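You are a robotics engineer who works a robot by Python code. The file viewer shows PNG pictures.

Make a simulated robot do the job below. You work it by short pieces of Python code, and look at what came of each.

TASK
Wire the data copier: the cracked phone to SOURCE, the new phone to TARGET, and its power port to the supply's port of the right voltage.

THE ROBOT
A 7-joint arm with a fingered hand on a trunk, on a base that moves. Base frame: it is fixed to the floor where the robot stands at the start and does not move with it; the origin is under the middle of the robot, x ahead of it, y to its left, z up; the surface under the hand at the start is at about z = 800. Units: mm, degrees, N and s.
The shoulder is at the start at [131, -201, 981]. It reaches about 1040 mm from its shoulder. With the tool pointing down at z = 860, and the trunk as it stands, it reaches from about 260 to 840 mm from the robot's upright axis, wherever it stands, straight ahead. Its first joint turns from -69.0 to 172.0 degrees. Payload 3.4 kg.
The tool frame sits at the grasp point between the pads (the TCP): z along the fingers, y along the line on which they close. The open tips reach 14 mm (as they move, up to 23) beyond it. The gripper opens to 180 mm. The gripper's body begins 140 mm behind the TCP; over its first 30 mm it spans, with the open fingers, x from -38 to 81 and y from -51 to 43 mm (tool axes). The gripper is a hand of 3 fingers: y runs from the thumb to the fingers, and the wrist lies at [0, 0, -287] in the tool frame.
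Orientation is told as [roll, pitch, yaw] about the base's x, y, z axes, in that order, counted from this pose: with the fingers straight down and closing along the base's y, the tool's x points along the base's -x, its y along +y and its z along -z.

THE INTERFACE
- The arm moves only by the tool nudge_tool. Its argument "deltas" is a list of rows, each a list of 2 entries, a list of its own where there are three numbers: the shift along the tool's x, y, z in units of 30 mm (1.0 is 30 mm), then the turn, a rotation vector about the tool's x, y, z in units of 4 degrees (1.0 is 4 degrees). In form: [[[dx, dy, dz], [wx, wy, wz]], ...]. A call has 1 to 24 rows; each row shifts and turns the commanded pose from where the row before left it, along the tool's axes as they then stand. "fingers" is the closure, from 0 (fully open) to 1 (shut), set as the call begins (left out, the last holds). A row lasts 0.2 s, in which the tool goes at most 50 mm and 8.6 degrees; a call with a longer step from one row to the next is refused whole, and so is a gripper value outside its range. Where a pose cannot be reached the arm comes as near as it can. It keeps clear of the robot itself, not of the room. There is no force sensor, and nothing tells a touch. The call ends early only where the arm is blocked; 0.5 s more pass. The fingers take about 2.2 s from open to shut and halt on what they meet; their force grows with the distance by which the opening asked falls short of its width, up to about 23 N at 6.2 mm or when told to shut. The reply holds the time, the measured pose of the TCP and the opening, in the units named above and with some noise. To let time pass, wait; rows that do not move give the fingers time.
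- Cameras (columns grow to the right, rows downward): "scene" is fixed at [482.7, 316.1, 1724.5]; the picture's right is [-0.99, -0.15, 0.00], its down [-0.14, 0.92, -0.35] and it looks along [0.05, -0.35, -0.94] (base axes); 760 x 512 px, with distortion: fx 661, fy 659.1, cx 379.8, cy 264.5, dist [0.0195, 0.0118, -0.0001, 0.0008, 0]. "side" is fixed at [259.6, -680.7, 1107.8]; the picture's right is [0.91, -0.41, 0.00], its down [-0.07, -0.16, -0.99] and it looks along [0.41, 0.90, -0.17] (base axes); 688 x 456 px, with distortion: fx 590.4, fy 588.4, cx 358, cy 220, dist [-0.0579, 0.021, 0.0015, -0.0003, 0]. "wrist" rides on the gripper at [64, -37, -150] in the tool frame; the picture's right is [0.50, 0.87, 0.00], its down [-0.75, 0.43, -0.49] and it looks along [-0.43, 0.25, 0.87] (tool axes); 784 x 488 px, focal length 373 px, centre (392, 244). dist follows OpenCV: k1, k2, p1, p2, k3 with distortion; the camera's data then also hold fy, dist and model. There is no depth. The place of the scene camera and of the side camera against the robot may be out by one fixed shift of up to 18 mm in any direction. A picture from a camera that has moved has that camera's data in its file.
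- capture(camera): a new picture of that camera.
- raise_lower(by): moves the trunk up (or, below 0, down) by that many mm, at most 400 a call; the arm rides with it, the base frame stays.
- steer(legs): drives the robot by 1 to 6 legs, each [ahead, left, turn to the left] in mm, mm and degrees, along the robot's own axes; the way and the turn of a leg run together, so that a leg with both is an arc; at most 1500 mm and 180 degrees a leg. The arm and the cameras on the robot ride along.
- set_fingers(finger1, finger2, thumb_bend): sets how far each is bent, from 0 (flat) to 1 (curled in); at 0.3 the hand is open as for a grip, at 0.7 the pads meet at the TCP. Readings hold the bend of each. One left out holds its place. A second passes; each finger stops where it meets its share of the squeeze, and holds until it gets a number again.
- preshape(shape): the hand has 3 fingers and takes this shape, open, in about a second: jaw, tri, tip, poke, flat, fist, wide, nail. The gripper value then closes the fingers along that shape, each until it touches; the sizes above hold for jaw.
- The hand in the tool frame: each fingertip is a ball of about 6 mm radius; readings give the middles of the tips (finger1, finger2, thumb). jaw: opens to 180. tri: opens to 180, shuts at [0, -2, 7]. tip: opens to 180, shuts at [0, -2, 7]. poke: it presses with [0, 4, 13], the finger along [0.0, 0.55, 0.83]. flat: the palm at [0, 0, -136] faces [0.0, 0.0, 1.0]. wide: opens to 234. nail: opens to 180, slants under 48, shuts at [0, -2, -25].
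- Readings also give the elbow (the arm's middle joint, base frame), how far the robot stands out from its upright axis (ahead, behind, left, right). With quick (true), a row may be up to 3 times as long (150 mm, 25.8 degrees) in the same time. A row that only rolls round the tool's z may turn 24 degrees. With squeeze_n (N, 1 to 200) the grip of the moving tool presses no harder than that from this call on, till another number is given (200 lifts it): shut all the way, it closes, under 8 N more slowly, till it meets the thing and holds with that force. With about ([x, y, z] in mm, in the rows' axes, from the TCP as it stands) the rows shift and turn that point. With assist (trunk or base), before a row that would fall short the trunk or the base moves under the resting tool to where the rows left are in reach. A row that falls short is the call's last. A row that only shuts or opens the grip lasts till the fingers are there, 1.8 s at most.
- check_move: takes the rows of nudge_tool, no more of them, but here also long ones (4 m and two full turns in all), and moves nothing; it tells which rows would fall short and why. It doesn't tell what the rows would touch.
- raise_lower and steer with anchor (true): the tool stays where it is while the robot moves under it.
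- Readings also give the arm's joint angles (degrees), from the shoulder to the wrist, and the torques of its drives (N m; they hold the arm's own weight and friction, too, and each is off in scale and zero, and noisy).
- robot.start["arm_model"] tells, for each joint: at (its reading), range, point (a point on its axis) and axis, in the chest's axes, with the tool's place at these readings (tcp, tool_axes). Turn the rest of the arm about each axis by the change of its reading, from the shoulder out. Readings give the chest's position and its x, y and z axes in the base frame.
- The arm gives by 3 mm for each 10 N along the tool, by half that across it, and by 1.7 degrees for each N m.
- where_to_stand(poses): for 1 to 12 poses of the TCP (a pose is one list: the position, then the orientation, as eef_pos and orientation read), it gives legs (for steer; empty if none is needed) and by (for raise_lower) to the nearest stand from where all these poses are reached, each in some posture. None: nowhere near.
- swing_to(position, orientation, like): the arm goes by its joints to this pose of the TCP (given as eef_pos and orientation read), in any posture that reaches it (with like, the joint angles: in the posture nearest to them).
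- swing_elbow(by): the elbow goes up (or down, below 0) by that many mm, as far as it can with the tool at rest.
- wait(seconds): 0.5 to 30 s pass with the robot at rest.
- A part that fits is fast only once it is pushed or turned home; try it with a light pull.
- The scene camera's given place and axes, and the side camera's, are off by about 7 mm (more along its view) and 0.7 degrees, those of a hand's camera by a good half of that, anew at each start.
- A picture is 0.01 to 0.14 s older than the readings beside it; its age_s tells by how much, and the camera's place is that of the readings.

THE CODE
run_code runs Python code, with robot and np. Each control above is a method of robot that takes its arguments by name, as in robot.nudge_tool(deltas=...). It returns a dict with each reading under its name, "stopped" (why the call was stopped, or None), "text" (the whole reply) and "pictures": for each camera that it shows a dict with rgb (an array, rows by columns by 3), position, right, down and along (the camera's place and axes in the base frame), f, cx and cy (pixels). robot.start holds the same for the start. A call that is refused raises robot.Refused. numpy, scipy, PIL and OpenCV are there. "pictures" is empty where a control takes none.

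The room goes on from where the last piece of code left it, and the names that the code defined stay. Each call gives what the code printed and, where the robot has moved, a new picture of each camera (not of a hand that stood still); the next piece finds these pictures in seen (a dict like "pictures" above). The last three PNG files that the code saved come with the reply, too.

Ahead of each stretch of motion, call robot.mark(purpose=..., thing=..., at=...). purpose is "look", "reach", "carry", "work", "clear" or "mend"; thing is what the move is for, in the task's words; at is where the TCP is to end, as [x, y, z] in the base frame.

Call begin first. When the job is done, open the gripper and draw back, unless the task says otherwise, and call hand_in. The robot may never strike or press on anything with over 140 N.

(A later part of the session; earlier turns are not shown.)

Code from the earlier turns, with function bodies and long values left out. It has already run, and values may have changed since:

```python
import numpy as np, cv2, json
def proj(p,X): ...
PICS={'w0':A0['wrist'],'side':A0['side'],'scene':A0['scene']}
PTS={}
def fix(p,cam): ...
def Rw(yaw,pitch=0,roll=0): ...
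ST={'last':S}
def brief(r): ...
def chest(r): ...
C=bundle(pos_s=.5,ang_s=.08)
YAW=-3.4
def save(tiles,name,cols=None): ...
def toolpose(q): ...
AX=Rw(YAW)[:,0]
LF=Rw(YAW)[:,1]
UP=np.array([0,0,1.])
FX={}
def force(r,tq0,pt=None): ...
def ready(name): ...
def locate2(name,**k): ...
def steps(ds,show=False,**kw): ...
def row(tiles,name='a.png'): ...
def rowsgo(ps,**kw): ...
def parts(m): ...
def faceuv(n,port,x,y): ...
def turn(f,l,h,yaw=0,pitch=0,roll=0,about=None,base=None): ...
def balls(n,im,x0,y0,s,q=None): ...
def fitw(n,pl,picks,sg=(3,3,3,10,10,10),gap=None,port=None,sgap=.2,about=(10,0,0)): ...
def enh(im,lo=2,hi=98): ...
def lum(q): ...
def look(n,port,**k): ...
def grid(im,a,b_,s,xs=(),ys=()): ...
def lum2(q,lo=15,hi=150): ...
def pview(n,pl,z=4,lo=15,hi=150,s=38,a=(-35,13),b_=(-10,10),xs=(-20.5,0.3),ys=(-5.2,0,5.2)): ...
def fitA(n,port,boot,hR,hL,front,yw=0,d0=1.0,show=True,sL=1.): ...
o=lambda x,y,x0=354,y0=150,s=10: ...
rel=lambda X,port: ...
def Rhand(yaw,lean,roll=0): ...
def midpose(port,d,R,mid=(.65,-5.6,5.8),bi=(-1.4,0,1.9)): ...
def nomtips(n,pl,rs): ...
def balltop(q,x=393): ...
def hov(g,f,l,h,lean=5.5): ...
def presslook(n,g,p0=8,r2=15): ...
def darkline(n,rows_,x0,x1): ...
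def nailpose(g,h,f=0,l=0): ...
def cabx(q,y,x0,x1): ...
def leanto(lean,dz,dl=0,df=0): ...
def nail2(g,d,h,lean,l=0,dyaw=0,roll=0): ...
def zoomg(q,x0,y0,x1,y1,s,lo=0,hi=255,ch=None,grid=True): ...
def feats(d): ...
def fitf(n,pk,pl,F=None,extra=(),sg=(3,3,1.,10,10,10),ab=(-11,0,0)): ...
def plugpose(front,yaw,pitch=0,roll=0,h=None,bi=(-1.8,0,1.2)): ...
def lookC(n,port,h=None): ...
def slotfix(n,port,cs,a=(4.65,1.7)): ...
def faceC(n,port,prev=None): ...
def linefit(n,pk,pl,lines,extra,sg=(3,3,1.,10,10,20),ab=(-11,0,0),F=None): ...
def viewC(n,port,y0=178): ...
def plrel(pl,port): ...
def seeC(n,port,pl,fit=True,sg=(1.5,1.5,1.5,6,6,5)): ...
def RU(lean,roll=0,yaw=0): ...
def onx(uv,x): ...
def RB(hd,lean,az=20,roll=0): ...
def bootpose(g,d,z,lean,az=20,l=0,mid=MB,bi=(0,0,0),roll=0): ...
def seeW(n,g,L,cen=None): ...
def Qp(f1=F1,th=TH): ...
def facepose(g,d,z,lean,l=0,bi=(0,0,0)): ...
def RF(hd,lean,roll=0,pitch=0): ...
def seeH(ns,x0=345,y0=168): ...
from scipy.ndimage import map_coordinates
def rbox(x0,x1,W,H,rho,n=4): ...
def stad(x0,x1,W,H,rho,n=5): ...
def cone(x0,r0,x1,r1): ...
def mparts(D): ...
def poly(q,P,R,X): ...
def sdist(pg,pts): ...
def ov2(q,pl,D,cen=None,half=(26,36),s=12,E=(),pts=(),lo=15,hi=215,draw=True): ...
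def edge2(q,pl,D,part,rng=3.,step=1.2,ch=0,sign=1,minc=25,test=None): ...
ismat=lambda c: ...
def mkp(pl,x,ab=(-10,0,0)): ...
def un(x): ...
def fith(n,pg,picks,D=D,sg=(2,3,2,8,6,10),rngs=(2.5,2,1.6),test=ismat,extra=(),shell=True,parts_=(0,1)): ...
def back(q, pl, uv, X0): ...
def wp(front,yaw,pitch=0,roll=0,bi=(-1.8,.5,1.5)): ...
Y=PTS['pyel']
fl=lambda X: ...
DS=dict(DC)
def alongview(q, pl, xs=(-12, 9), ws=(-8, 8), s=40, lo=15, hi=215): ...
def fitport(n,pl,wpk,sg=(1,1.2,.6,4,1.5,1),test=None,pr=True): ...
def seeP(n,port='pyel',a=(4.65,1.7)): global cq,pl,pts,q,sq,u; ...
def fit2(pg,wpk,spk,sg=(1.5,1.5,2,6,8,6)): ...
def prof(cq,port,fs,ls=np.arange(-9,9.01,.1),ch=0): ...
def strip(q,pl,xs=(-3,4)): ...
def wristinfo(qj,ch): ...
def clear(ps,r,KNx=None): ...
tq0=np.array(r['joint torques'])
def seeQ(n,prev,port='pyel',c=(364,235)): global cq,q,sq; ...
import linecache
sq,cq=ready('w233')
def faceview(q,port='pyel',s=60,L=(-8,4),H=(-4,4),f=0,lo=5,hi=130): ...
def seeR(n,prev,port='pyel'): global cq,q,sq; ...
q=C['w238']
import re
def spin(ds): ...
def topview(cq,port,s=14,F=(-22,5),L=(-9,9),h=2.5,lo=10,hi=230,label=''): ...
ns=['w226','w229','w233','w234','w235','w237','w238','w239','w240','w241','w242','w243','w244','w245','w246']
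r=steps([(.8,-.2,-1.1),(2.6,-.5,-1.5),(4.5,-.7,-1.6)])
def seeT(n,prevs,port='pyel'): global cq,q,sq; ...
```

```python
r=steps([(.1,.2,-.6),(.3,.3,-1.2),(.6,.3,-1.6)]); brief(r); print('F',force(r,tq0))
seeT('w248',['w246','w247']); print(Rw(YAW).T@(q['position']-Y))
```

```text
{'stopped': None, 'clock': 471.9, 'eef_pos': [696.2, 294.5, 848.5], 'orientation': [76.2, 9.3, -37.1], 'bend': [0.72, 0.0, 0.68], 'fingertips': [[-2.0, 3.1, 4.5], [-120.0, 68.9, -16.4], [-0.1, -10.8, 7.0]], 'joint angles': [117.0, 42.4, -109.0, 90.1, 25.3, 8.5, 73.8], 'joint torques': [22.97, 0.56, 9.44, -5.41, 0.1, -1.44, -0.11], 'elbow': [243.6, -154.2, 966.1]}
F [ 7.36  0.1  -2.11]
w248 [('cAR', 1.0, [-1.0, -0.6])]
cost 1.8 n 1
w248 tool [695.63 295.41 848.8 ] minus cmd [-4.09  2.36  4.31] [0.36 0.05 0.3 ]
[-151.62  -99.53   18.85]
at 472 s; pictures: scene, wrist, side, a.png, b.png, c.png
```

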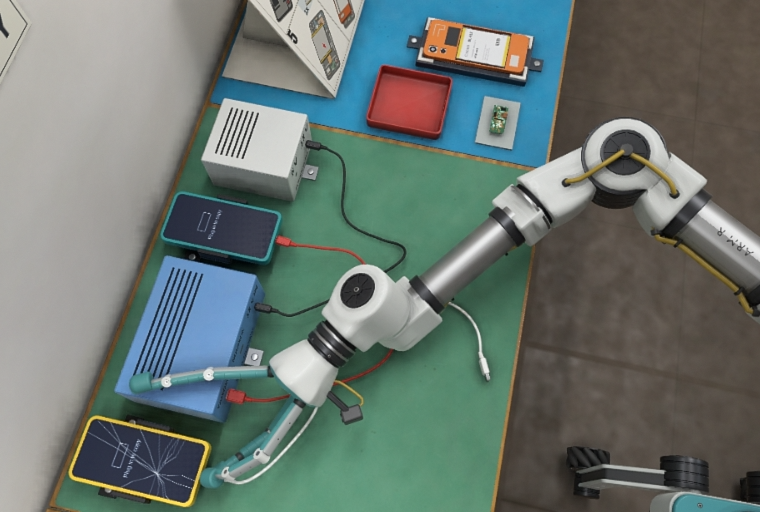

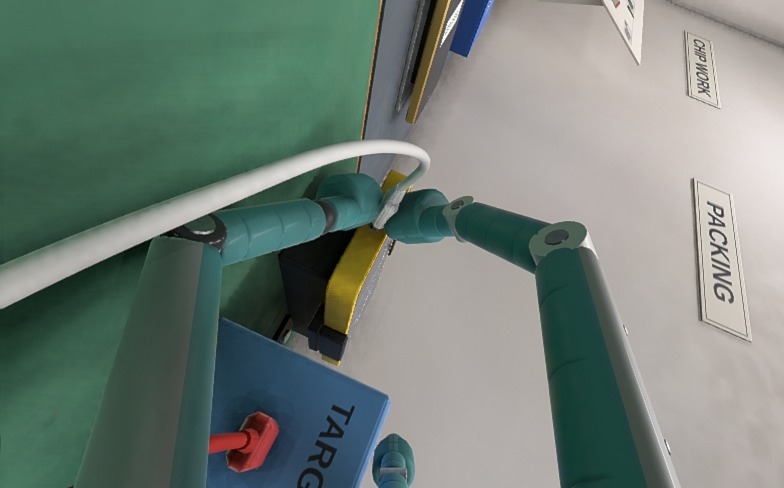

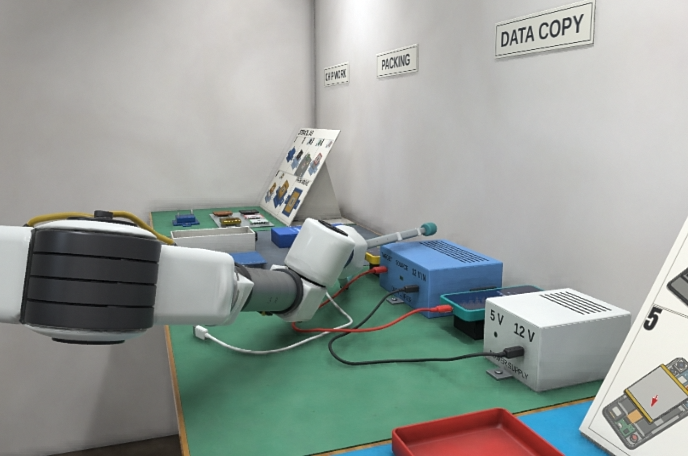

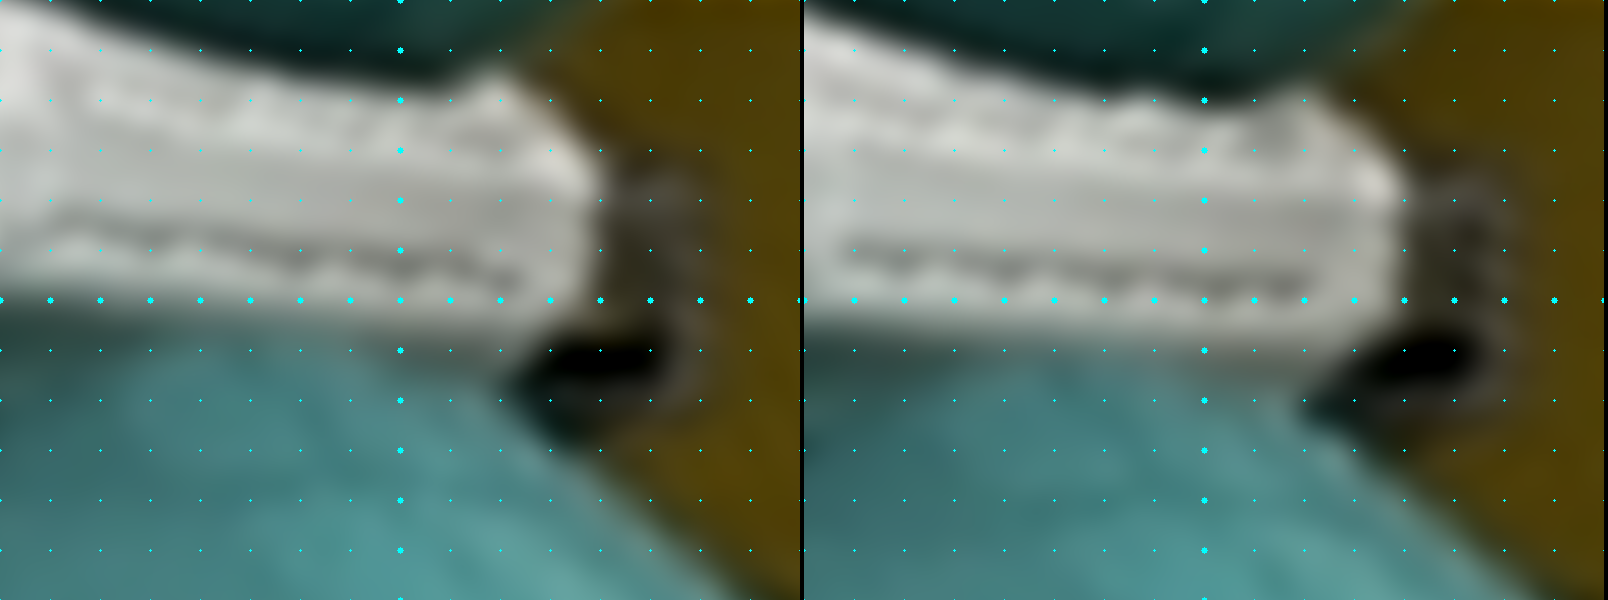

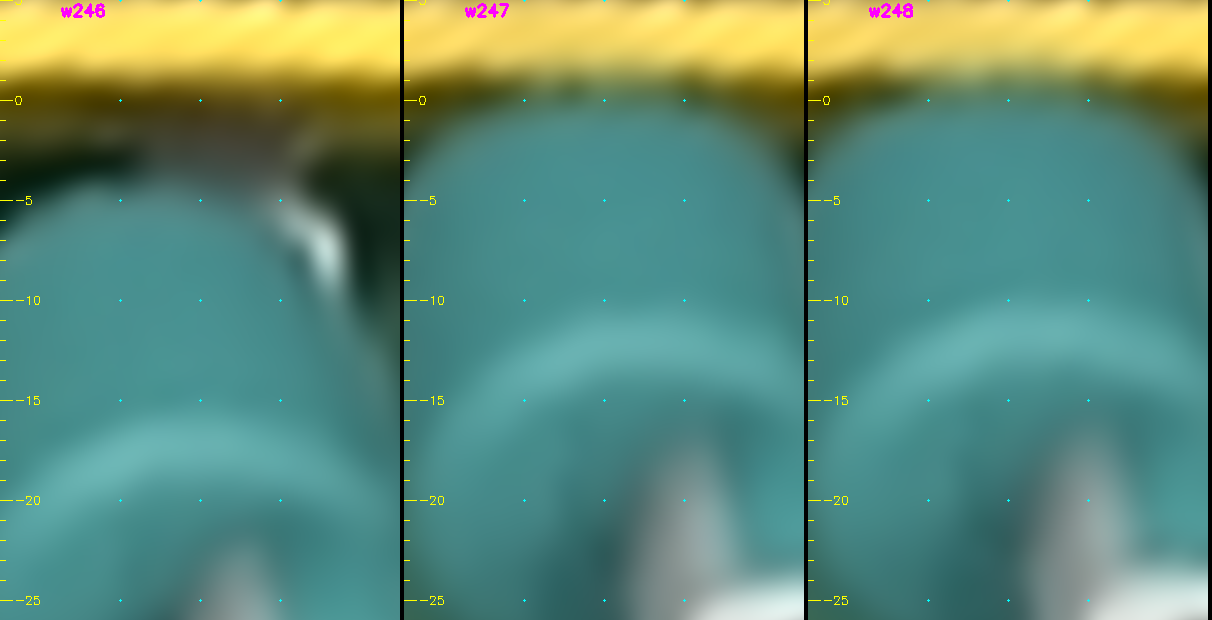

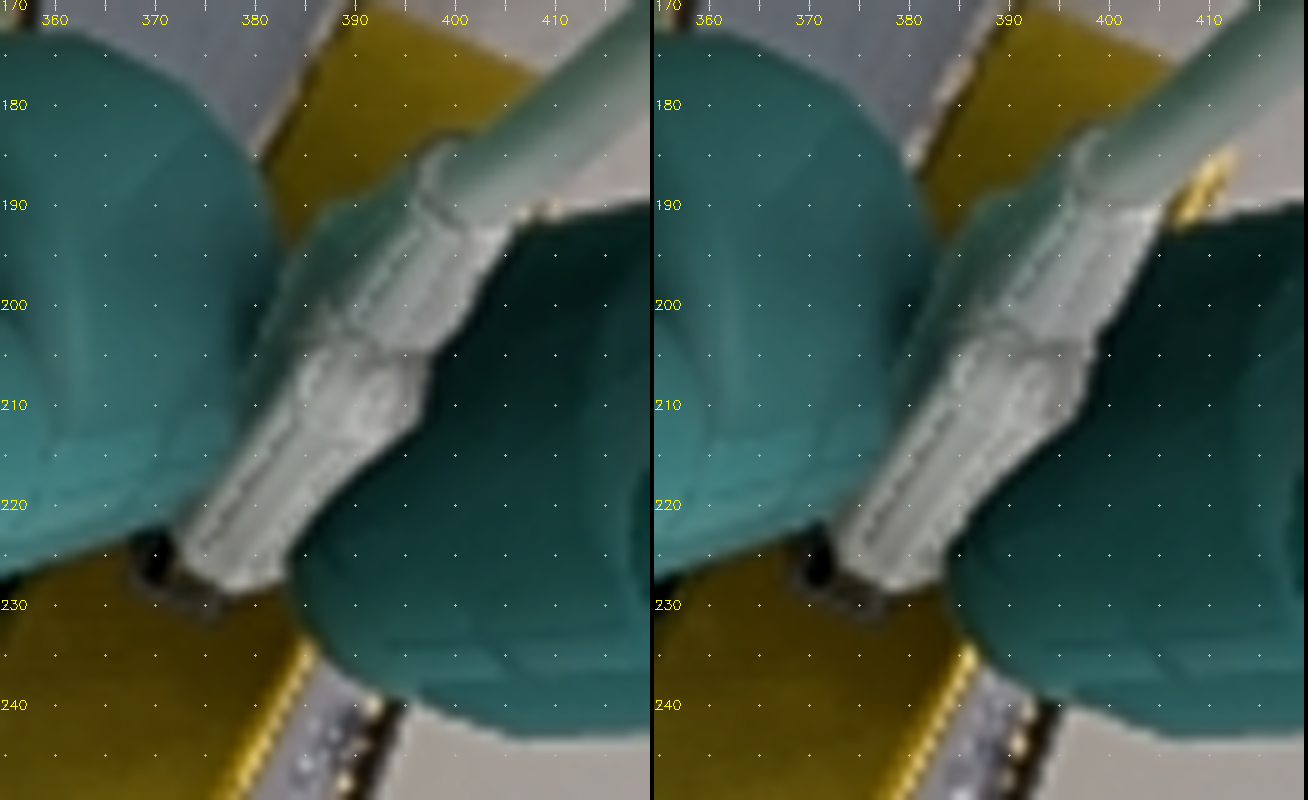

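```python
save([faceview(C[m],s=42,L=(-8,32),H=(-4,9),hi=230) for m in ('w240','w246','w248')],'a.png',1)
for m in ('w240','w246','w248'): print(m,(Rw(YAW).T@(C[m]['position']-Y)).round(1))
print(DS)
row([topview(ready(m)[1],'pyel',s=11,F=(-70,10),L=(-25,25),label=m) for m in ('w240','w246','w248')],'b.png')
```

```text
w240 [-157.2  -99.6   15.4]
w246 [-157.3  -98.6   20. ]
w248 [-151.6  -99.5   18.8]
{'xf': 1.25, 'xr': -20.2, 'W': 11.7, 'H': 7.6, 'rho': 2.45, 'xs': 7.8, 'sw': 8.3, 'sh': 2.5, 'sr': 1.2, 'xb': -28.8, 'r0': 3.1, 'r1': 2.6}
at 472 s; pictures: a.png, b.png
```

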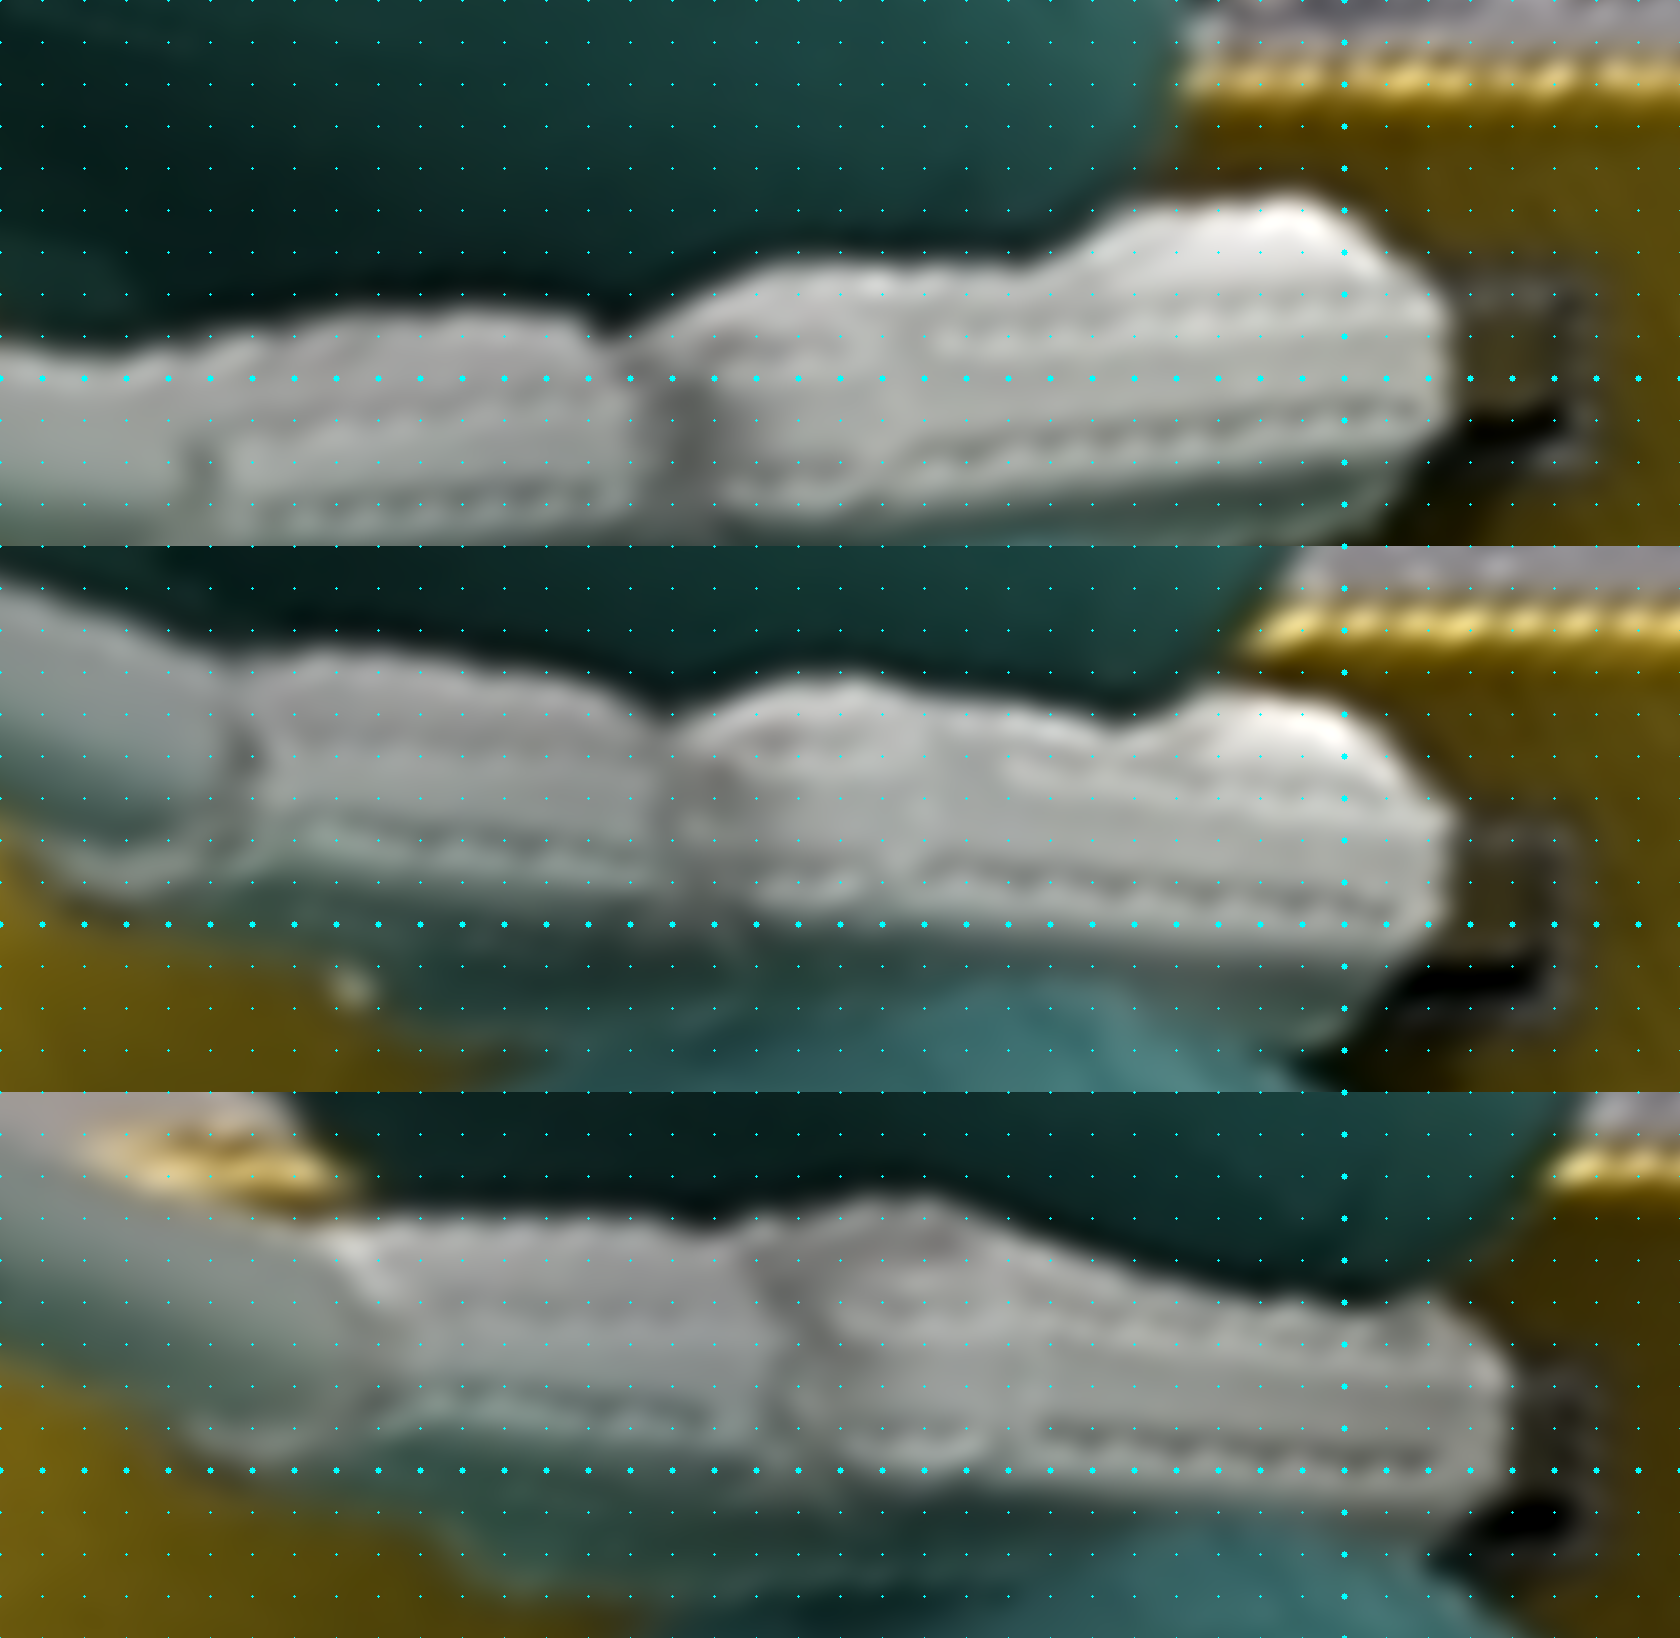

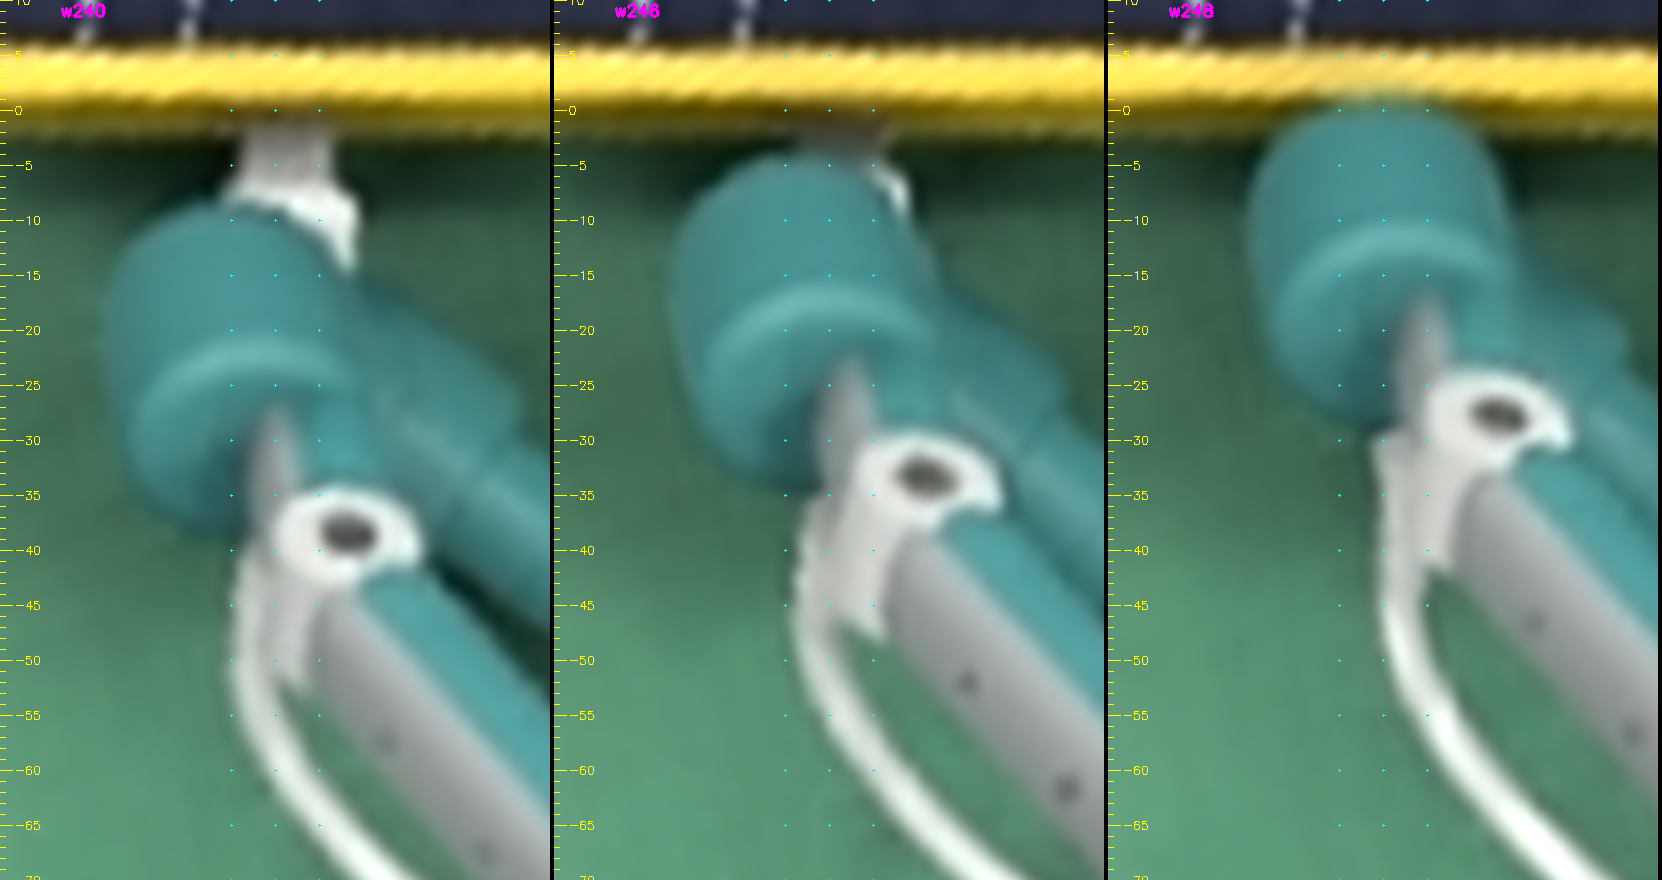

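```python
r=steps([(-1.2,0,.5),(-2.2,0,1.0)]); print(r['eef_pos'],r['fingertips'],'F',force(r,tq0))
r=robot.set_fingers(thumb_bend=0.673); ST['last']=r; print(r['eef_pos'],r['fingertips'],r['bend'],'F',force(r,tq0))
def seeU(n,prev,port='pyel',L=(-8,32),H=(-8,9)):
    global q,sq,cq
    locate2(n); q=C[n]; sq,cq=ready(n)
    save([faceview(C[m],port,s=36,L=L,H=H,hi=230) for m in (prev,n)],'a.png',1)
    row([topview(ready(m)[1],port,s=13,F=(-55,8),L=(-22,22),label=m) for m in (prev,n)],'b.png')
    P2,R2=toolpose(q); t=PICS[n]['tips']; T=P2+t[[0,2]]@R2.T; kn=np.array([0,-52+(t[2][1]+11.5)*.83,-69.3])
    print('cam',(Rw(YAW).T@(q['position']-PTS[port])).round(1),'tips in port',((T-PTS[port])@Rw(YAW)).round(1).tolist(),'kn %.1f'%(P2+R2@kn)[2],'wrist %.0f'%wristinfo(ST['last']['joint angles'],chest(ST['last']))[0][2])
seeU('w249','w248')
```

```text
[695.9, 294.5, 848.3] [[-2.5, 3.9, 3.2], [-120.0, 68.9, -16.4], [-0.1, -10.8, 7.0]] F [ 2.76 -1.57 -1.81]
[698.2, 294.8, 847.9] [[3.6, 0.1, 4.0], [-120.0, 68.9, -16.4], [0.1, -15.6, 6.9]] [0.71, 0.0, 0.66] F [-2.28 -3.32 -2.48]
w249 [('cAR', 0.99, [-1.4, -0.9])]
cost 3.2 n 1
w249 tool [697.17 295.33 848.58] minus cmd [-0.36  2.16  3.1 ] [ 0.05  0.39 -0.03]
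cam [-150.6  -98.6   19.9] tips in port [[-13.4, -1.2, 7.6], [-13.3, -2.6, -8.6]] kn 812.4 wrist 864
at 473 s; pictures: scene, wrist, side, a.png, b.png
```

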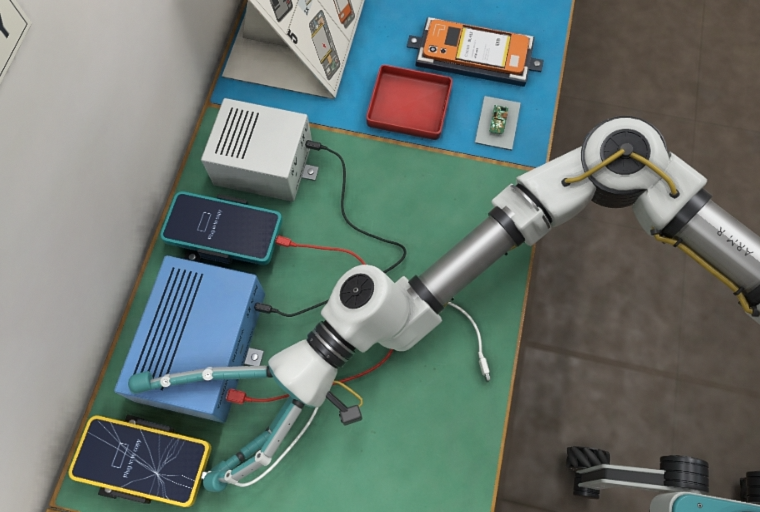

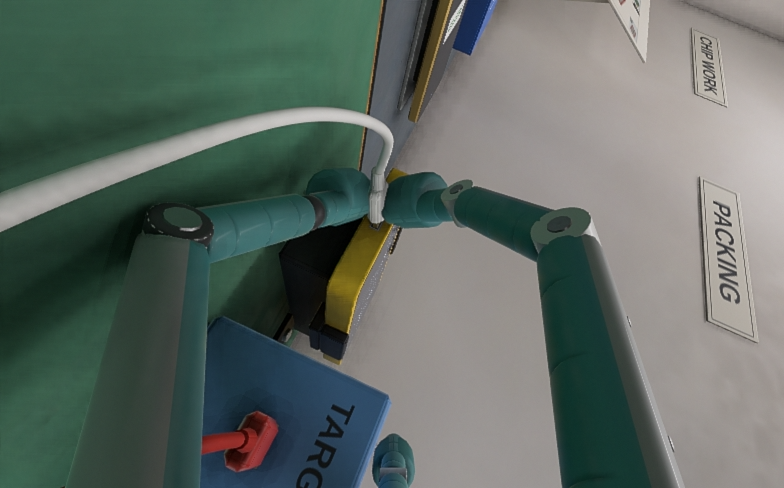

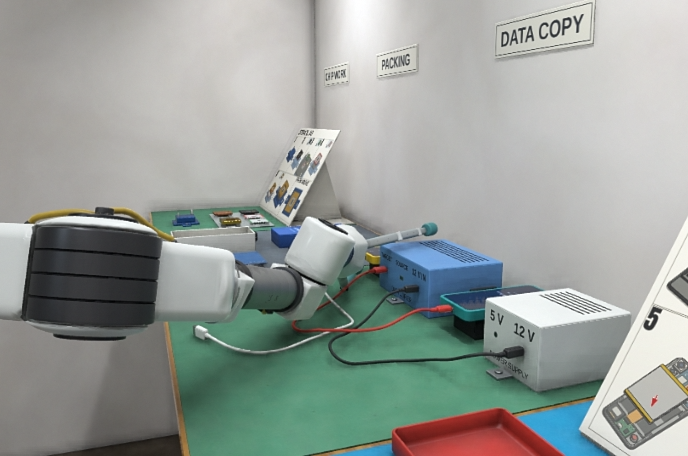

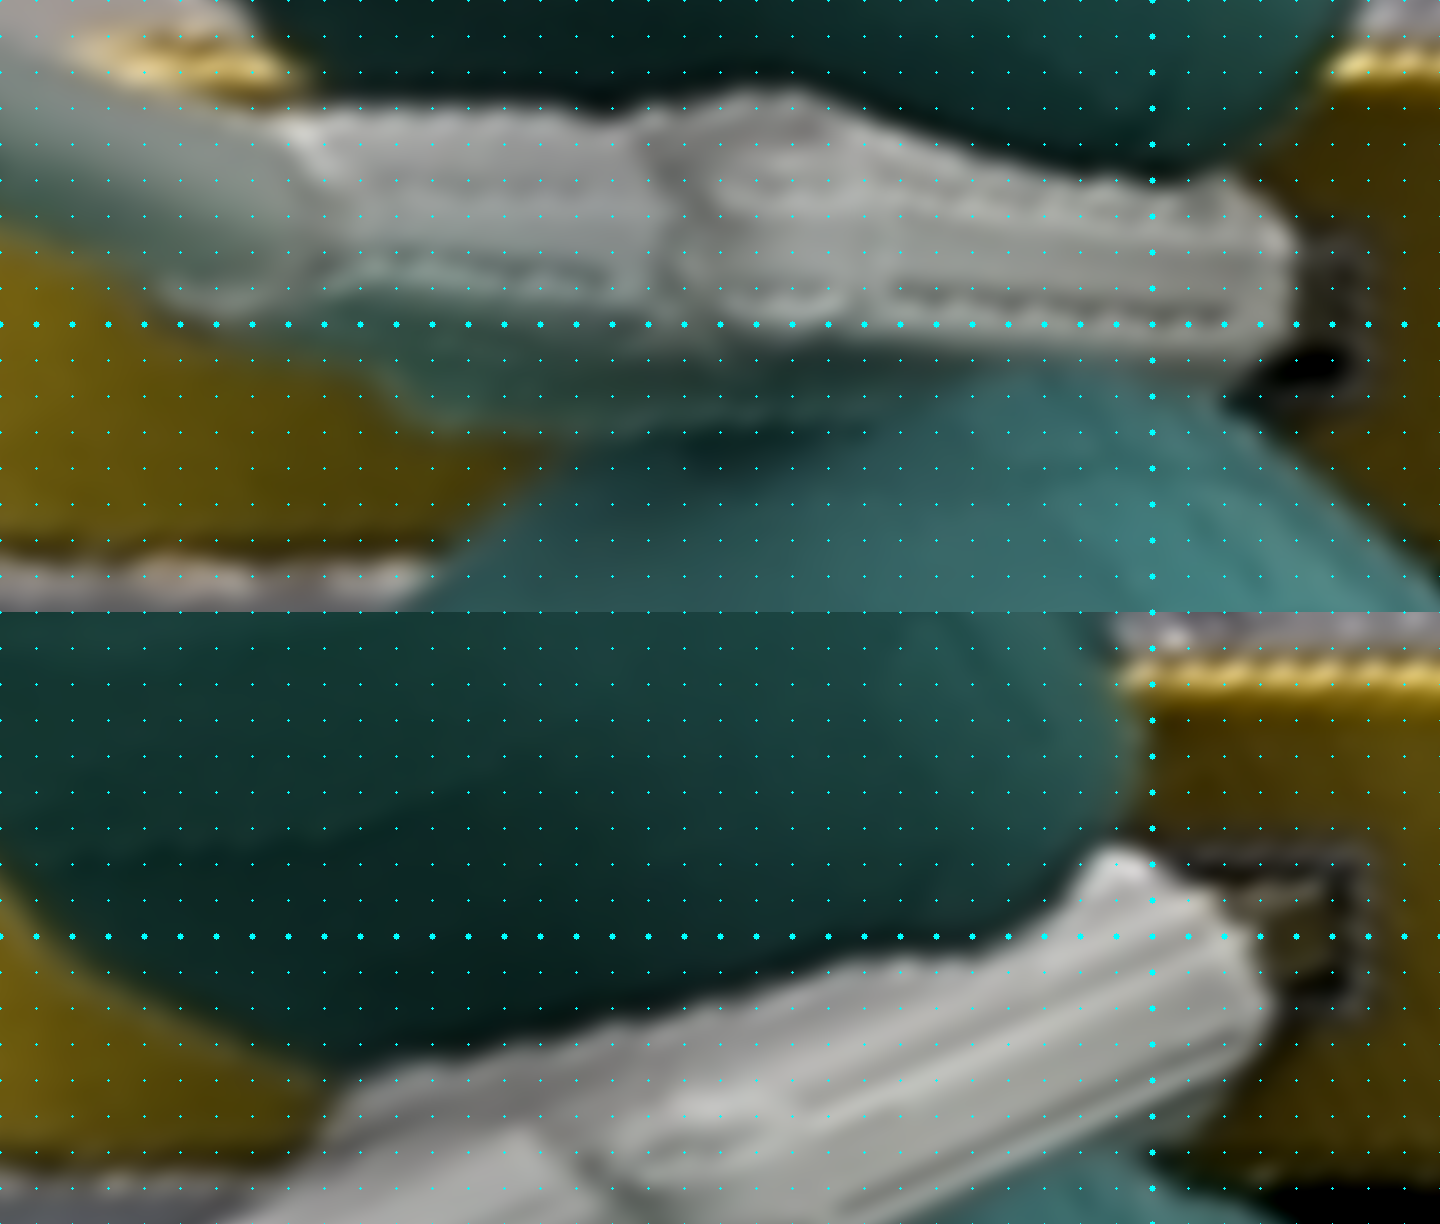

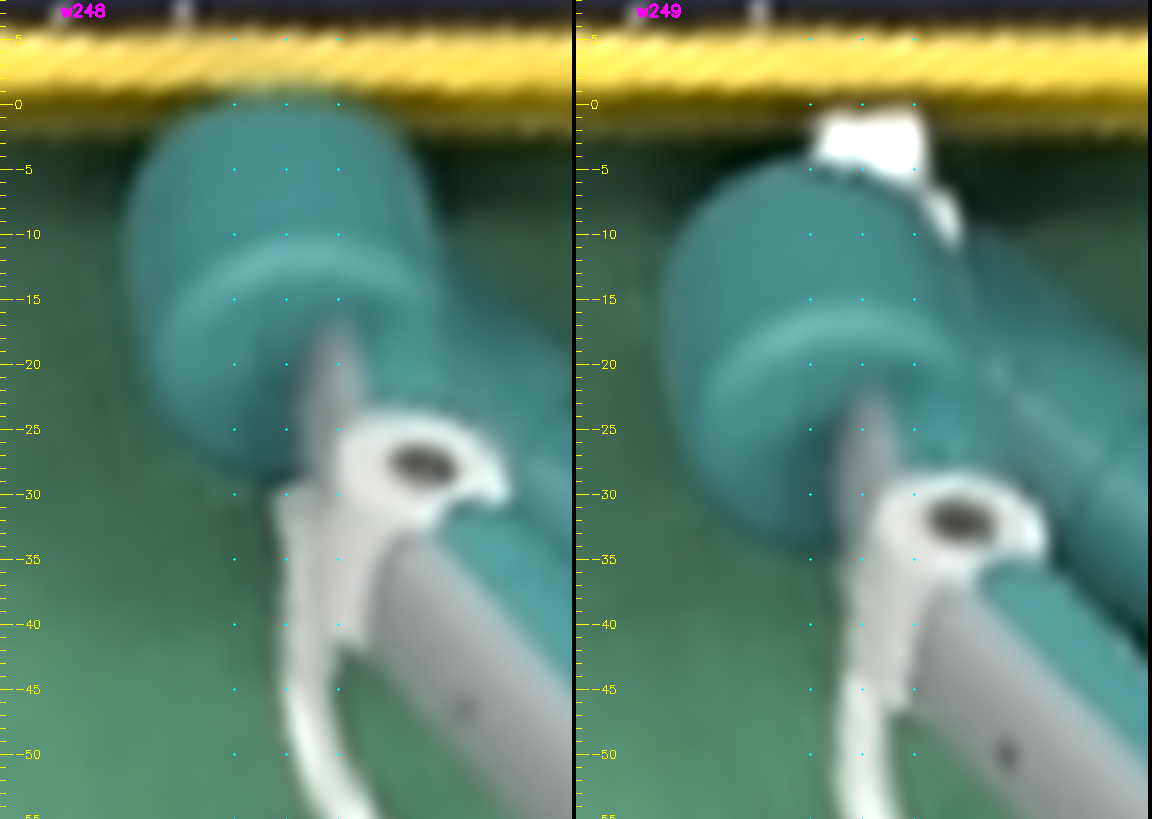

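```python
b0=ST['cmd']; pin_=b0[0]+b0[1]@np.array([1.8,-7.7,5.5])
ps=[turn(0.4*k,0,3.0*k,pitch=1.5*k,roll=-1.9*k,about=pin_,base=b0) for k in (.3,.65,1)]
r=rowsgo(ps); print(r['eef_pos'],r['fingertips'],'F',force(r,tq0))
r=robot.set_fingers(thumb_bend=0.661); ST['last']=r; print(r['eef_pos'],r['fingertips'],r['bend'],'F',force(r,tq0))
seeU('w250','w249')
```

```text
[698.8, 292.5, 850.6] [[-8.0, 3.2, 2.9], [-120.0, 68.9, -16.4], [0.3, -10.3, 6.4]] F [ 1.34 -0.69  0.41]
[699.3, 292.9, 850.8] [[9.9, -1.2, 6.0], [-120.0, 68.9, -16.4], [0.4, -16.2, 7.0]] [0.69, 0.0, 0.65] F [-0.36 -0.55  0.15]
w250 [('cAR', 0.99, [-0.8, -0.1])]
cost 0.9 n 1
w250 tool [698.16 293.81 851.38] minus cmd [-0.    0.39  2.76] [ 0.37  0.07 -0.  ]
cam [-149.1  -99.9   28.1] tips in port [[-16.8, 2.3, 9.6], [-12.9, -4.3, -6.5]] kn 817.5 wrist 876
at 478 s; pictures: scene, wrist, side, a.png, b.png
```

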